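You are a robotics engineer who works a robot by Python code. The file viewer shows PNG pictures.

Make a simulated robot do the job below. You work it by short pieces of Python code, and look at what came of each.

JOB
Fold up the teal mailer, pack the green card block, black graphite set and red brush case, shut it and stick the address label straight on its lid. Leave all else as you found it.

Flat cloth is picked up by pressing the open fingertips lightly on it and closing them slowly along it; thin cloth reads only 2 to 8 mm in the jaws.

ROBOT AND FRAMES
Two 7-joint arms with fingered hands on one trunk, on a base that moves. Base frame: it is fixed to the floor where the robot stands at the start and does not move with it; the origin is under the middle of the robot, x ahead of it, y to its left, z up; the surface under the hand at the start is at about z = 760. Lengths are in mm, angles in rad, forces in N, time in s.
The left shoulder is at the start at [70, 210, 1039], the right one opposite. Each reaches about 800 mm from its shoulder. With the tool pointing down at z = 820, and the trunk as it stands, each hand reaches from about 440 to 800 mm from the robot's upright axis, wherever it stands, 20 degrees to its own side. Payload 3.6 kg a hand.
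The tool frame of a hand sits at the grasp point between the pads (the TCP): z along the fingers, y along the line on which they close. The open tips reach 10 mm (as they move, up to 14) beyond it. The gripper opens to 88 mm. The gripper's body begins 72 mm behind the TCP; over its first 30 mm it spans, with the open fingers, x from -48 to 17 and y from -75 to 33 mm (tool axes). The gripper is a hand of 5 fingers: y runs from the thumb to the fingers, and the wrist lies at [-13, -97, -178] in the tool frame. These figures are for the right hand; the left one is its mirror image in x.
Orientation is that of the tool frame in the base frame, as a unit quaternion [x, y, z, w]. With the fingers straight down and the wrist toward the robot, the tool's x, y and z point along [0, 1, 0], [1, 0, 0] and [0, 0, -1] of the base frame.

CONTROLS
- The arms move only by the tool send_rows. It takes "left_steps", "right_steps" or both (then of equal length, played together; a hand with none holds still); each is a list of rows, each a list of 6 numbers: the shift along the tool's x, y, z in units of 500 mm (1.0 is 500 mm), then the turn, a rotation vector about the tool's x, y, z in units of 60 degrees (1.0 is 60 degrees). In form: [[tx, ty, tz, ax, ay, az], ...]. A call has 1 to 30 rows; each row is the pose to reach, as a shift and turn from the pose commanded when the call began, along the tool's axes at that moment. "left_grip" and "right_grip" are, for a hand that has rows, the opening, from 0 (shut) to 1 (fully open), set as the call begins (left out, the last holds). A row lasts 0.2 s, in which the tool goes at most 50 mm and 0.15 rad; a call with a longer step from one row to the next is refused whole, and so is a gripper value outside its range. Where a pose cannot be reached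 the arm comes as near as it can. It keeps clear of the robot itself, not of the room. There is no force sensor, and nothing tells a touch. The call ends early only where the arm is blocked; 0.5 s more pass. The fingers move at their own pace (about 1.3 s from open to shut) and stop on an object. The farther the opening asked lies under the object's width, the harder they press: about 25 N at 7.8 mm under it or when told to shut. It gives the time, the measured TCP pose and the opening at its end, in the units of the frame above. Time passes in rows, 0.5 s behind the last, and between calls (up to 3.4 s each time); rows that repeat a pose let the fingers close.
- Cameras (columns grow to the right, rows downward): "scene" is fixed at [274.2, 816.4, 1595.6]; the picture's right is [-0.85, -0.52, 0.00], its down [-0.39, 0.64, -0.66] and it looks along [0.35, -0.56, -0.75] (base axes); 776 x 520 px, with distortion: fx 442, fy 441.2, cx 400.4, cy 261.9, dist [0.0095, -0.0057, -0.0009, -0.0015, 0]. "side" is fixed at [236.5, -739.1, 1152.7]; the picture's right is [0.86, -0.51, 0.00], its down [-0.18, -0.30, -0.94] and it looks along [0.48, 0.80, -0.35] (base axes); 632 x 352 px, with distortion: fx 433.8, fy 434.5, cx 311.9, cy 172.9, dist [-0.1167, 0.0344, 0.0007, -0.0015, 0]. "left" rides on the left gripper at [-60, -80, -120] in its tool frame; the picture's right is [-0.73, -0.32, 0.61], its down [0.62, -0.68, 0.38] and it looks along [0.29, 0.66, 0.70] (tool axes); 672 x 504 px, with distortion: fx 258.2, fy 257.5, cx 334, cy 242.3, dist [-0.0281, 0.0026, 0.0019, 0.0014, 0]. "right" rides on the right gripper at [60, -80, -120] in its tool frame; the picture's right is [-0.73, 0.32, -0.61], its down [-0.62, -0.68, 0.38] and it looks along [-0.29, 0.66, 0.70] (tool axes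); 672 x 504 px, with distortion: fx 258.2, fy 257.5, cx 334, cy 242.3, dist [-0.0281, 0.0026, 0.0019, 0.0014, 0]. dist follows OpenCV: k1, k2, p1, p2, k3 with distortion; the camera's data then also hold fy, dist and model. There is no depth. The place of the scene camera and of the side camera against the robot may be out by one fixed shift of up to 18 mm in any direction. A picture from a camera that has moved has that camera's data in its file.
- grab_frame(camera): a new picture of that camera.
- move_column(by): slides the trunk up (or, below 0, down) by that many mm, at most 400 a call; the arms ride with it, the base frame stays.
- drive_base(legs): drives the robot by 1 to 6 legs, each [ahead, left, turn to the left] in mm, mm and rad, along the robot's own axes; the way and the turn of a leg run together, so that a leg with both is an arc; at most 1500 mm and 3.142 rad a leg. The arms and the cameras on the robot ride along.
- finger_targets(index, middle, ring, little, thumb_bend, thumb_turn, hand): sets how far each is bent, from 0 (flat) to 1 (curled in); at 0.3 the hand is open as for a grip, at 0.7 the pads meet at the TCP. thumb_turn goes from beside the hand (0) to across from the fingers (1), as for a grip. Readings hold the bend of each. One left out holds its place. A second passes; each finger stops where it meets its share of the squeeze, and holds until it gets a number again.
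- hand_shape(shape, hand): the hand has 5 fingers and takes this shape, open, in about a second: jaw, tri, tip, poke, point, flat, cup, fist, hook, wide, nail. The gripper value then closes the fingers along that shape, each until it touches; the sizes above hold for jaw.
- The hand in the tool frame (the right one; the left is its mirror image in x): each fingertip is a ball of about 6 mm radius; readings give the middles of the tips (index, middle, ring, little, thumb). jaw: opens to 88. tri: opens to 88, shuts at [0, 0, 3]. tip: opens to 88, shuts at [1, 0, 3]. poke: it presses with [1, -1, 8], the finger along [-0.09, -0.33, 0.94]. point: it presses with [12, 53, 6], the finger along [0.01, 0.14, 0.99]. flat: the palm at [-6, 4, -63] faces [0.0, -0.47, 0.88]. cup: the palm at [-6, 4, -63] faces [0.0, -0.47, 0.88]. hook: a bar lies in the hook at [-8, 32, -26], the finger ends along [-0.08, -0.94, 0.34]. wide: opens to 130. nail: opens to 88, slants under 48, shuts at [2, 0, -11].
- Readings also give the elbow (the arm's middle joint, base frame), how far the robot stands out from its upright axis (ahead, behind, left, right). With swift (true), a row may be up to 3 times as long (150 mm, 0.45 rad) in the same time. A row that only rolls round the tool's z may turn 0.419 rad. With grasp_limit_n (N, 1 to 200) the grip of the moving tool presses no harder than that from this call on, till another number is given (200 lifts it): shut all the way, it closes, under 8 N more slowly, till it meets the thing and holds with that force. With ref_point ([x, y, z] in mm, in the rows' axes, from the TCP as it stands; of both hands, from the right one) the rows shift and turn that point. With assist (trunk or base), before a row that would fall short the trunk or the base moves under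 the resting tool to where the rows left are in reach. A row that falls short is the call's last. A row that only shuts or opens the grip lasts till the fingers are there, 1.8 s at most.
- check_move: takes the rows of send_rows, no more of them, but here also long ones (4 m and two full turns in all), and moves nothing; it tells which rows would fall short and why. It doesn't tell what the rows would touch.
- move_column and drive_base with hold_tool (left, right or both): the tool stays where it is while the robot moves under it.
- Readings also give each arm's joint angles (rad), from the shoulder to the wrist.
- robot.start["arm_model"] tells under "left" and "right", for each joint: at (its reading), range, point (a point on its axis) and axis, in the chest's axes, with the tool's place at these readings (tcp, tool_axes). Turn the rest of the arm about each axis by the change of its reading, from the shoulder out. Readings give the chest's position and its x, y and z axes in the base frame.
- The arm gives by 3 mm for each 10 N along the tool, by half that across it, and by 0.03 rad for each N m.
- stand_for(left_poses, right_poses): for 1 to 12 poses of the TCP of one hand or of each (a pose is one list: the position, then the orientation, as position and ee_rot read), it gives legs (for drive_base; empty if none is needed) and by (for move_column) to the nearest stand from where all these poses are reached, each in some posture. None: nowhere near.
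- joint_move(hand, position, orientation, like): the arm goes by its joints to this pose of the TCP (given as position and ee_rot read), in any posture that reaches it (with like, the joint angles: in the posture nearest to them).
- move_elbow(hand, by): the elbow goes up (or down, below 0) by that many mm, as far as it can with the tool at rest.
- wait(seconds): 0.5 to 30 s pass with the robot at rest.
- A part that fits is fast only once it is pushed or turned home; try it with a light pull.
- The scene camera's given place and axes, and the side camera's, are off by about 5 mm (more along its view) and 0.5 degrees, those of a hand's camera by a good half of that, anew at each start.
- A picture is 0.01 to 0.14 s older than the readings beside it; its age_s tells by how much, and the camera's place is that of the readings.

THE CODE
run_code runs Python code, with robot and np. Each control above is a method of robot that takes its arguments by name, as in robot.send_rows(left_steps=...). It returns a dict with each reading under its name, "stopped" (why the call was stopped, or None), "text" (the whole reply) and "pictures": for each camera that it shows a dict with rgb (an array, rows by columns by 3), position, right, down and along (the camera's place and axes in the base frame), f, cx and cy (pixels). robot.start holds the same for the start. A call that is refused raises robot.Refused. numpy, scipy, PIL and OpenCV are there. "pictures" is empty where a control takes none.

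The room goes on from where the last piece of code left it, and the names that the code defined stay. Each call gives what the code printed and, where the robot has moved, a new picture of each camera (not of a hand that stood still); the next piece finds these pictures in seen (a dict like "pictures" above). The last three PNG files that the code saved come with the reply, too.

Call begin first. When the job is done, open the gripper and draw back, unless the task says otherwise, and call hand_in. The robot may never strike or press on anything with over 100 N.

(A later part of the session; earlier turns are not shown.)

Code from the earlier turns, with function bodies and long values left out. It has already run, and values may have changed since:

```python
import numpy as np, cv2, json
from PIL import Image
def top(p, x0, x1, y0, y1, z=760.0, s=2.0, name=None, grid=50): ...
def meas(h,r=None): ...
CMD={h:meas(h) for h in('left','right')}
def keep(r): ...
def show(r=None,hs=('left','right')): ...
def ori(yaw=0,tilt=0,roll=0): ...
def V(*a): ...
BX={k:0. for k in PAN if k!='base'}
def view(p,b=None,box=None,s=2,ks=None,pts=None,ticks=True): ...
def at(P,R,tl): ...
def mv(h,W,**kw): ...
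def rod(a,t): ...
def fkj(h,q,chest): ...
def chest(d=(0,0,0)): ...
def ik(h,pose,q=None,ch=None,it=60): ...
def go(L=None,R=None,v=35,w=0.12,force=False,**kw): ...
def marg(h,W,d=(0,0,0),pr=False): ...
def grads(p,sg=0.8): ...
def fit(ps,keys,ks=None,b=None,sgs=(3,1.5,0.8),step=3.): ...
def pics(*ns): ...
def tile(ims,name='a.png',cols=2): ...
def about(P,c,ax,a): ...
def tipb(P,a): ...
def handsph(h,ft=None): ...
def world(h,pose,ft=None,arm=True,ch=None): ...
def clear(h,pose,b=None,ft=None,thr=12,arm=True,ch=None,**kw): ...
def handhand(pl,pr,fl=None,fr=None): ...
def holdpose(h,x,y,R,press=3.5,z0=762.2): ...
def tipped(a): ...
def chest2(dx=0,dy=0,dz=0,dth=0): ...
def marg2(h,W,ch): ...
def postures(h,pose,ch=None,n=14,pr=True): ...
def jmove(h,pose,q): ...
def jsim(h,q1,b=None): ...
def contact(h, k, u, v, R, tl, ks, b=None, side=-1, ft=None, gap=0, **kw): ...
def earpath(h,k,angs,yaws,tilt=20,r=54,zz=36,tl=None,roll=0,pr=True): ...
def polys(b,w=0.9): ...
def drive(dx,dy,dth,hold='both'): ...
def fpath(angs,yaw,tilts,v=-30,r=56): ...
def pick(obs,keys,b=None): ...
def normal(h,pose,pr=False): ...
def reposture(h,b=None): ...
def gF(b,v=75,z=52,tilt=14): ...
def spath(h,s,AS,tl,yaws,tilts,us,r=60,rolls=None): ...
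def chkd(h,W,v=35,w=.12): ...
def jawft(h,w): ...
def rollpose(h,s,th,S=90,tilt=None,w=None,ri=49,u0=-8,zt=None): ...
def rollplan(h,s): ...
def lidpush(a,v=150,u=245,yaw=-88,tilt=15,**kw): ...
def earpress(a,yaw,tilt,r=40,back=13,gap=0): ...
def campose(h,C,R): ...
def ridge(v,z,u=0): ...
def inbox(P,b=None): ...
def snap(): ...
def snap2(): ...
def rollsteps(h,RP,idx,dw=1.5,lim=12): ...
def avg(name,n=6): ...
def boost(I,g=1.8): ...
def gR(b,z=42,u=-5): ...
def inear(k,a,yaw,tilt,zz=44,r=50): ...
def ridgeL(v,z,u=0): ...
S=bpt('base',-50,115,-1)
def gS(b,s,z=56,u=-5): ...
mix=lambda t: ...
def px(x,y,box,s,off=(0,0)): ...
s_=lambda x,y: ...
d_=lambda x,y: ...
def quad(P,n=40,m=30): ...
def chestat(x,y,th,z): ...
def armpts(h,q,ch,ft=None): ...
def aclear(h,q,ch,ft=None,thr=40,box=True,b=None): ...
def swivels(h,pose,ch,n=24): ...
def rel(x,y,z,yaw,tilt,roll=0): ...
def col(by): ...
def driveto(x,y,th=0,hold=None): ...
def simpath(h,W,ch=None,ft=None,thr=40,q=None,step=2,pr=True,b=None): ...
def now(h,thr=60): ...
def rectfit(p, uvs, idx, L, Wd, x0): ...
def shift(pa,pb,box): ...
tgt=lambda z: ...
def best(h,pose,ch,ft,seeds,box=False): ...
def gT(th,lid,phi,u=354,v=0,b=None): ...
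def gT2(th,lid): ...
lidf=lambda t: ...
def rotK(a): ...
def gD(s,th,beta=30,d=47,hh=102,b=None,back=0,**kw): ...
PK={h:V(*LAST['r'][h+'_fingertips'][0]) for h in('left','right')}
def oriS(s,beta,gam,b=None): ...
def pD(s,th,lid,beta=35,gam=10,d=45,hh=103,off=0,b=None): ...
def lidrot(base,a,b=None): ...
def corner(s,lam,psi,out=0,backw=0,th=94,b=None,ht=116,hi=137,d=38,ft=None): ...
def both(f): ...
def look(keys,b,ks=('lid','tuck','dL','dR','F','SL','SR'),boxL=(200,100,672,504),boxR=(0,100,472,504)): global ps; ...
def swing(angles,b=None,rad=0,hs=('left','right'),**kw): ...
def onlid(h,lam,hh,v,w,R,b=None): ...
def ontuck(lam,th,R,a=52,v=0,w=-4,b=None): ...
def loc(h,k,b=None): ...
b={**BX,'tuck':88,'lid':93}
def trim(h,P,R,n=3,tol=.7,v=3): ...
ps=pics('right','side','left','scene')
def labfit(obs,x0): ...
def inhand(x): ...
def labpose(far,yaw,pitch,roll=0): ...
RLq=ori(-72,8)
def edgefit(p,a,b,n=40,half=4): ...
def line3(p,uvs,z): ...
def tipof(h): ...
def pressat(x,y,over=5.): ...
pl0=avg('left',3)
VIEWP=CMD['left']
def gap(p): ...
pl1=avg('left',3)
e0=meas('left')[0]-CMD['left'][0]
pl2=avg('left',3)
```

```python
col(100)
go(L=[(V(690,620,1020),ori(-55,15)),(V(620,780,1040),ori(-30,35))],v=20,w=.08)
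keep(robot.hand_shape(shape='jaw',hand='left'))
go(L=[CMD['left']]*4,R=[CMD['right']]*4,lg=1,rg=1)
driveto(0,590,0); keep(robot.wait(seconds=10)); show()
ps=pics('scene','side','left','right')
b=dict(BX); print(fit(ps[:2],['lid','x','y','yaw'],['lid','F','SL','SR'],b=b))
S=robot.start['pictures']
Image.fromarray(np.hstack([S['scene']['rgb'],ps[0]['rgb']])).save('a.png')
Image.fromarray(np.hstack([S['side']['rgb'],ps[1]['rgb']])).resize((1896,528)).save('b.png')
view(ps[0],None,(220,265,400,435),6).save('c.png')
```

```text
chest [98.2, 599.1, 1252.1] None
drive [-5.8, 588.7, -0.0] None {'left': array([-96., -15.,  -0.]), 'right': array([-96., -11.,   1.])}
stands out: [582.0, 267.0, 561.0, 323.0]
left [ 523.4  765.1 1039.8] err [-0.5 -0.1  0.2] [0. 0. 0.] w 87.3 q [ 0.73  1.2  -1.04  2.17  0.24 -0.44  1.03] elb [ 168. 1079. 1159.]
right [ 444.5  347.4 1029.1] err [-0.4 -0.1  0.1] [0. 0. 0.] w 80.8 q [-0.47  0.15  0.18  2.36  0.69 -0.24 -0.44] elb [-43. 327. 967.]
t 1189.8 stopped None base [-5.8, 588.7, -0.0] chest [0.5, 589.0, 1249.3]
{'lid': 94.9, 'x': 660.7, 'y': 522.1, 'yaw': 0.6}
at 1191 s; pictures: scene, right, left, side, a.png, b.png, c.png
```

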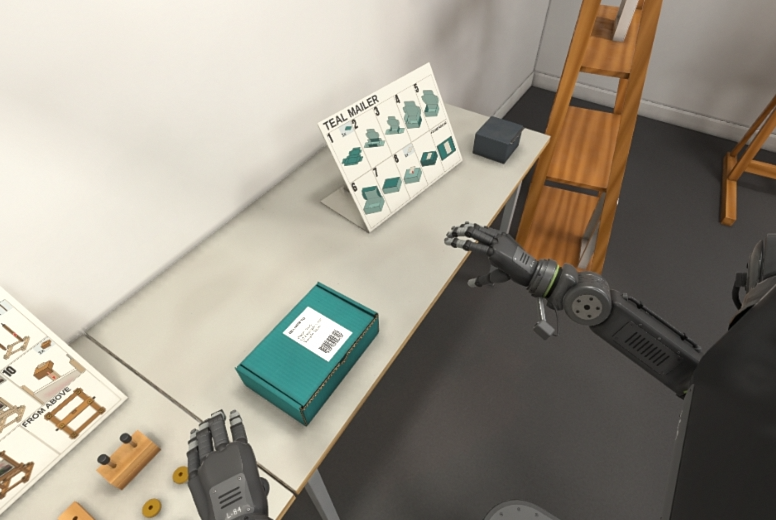

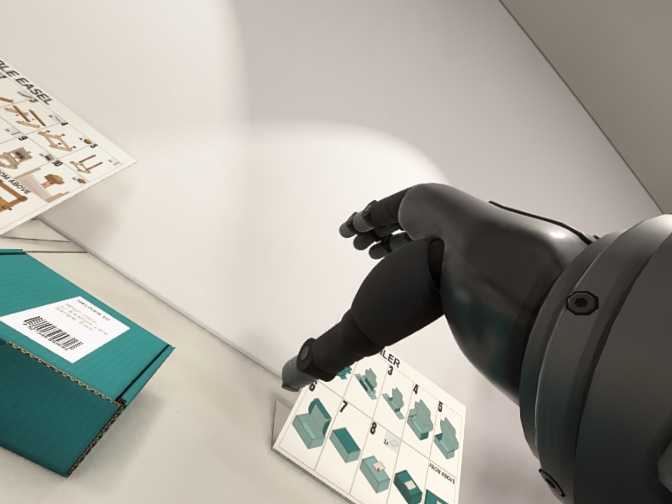

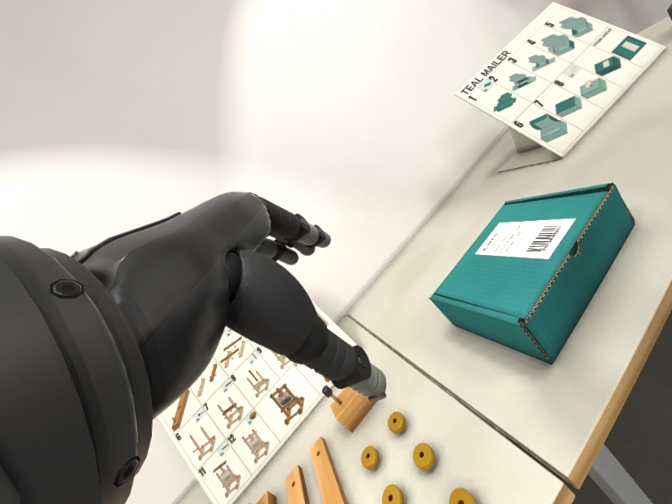

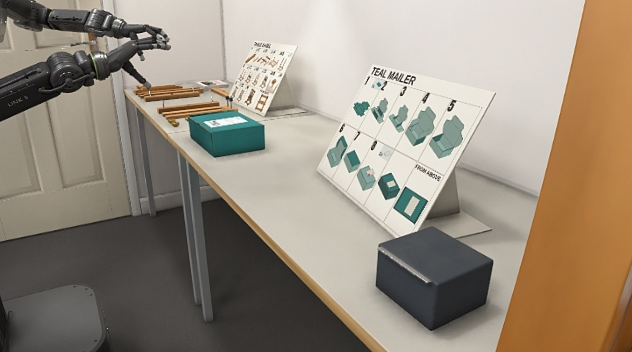

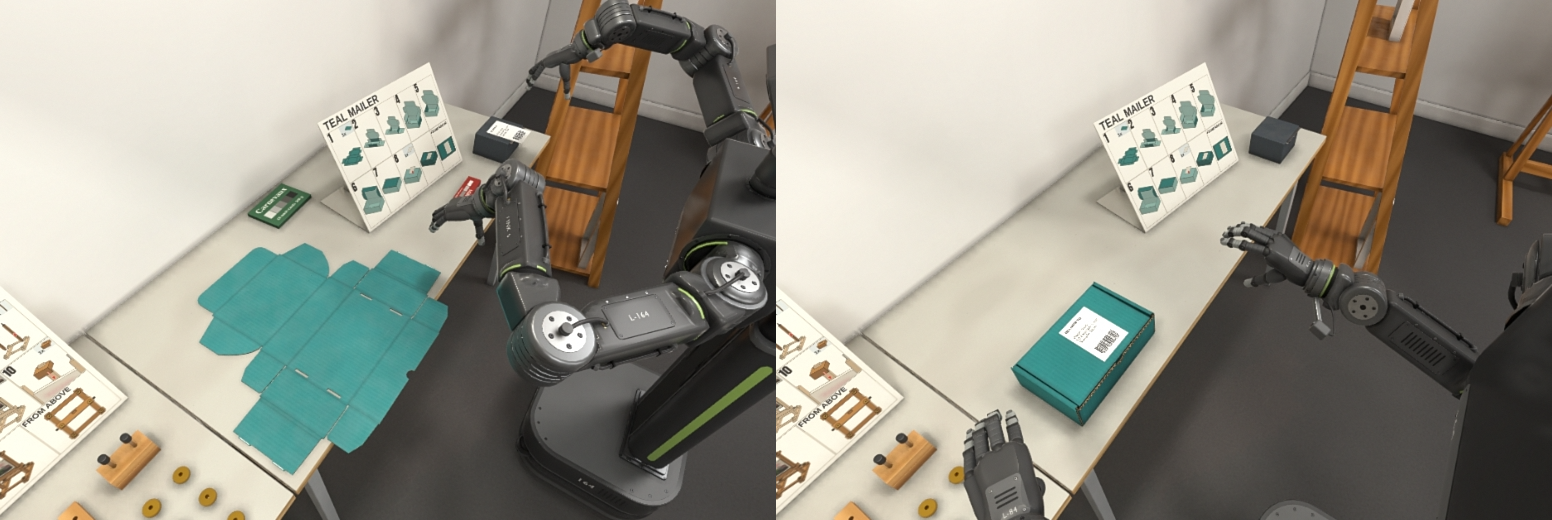

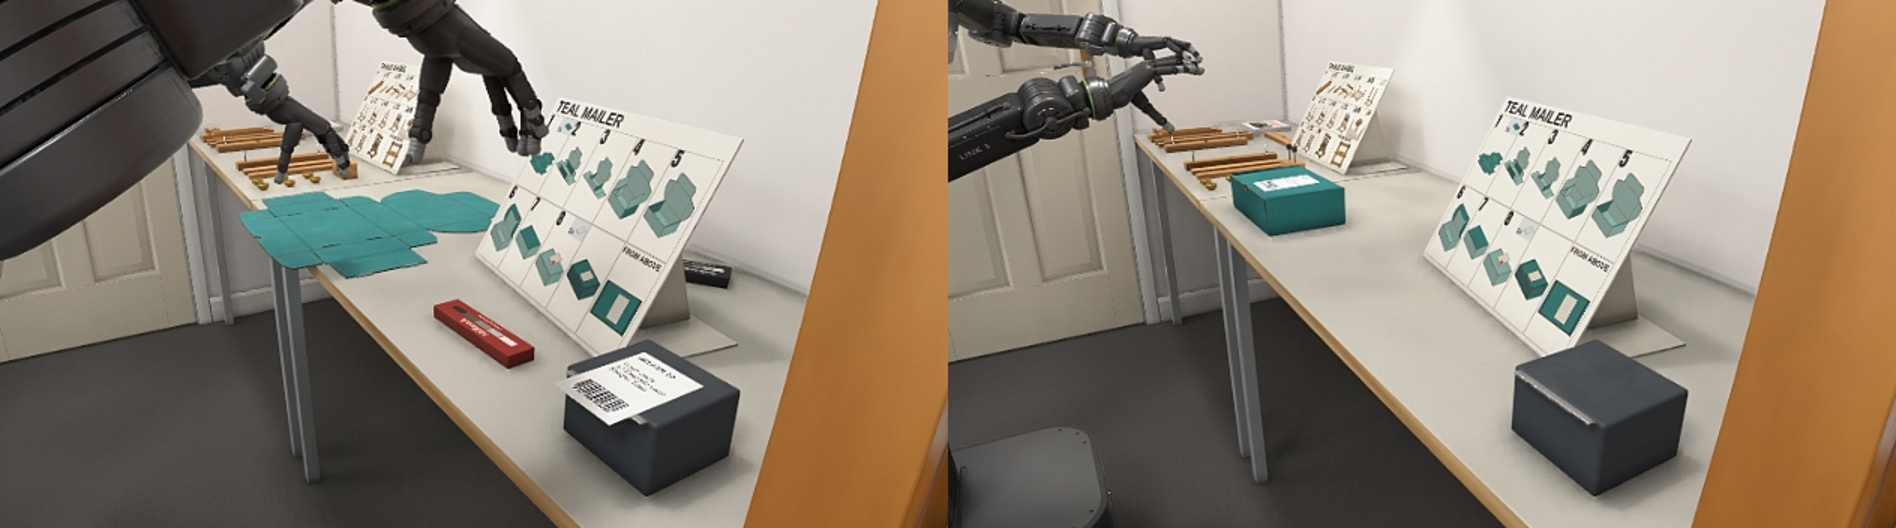

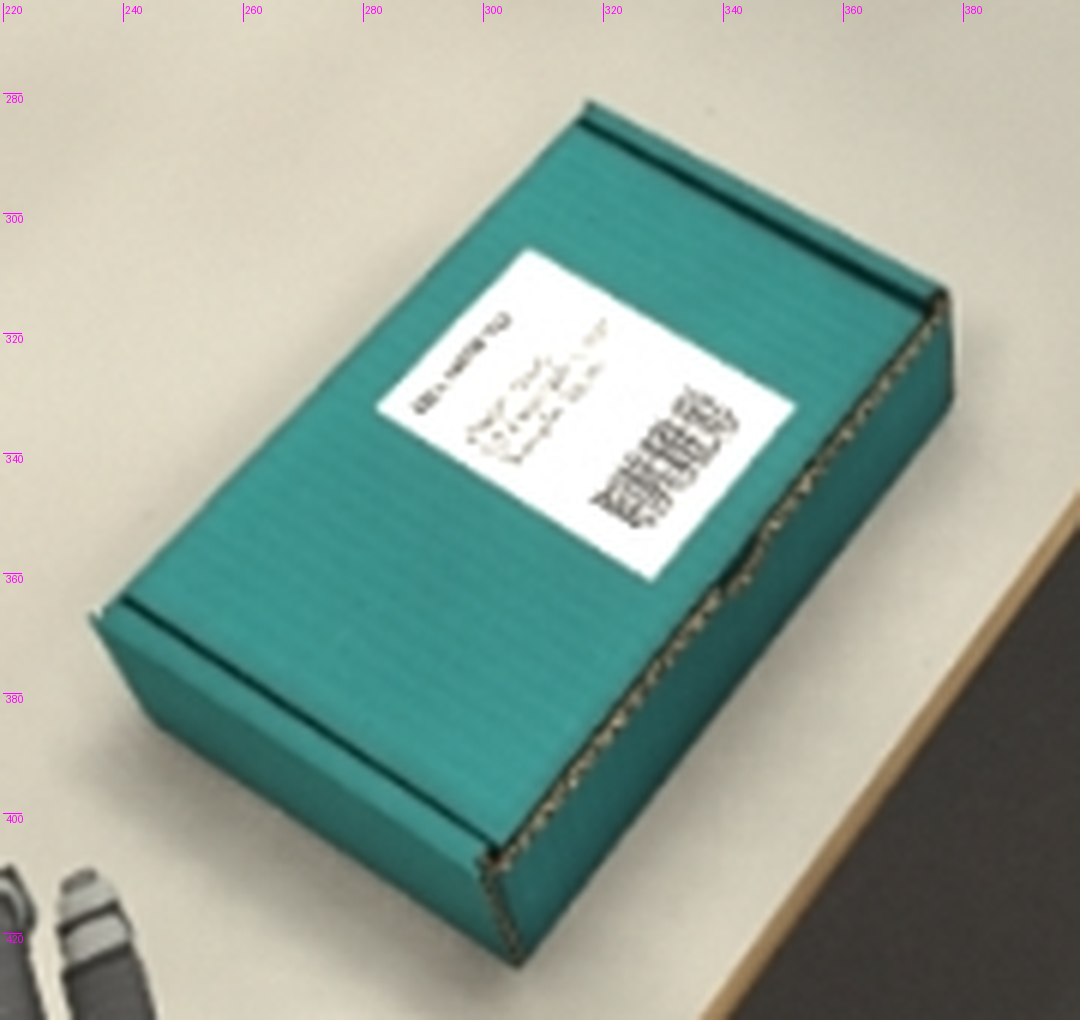

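Request:
hand_in()

```text
Handed in.
```

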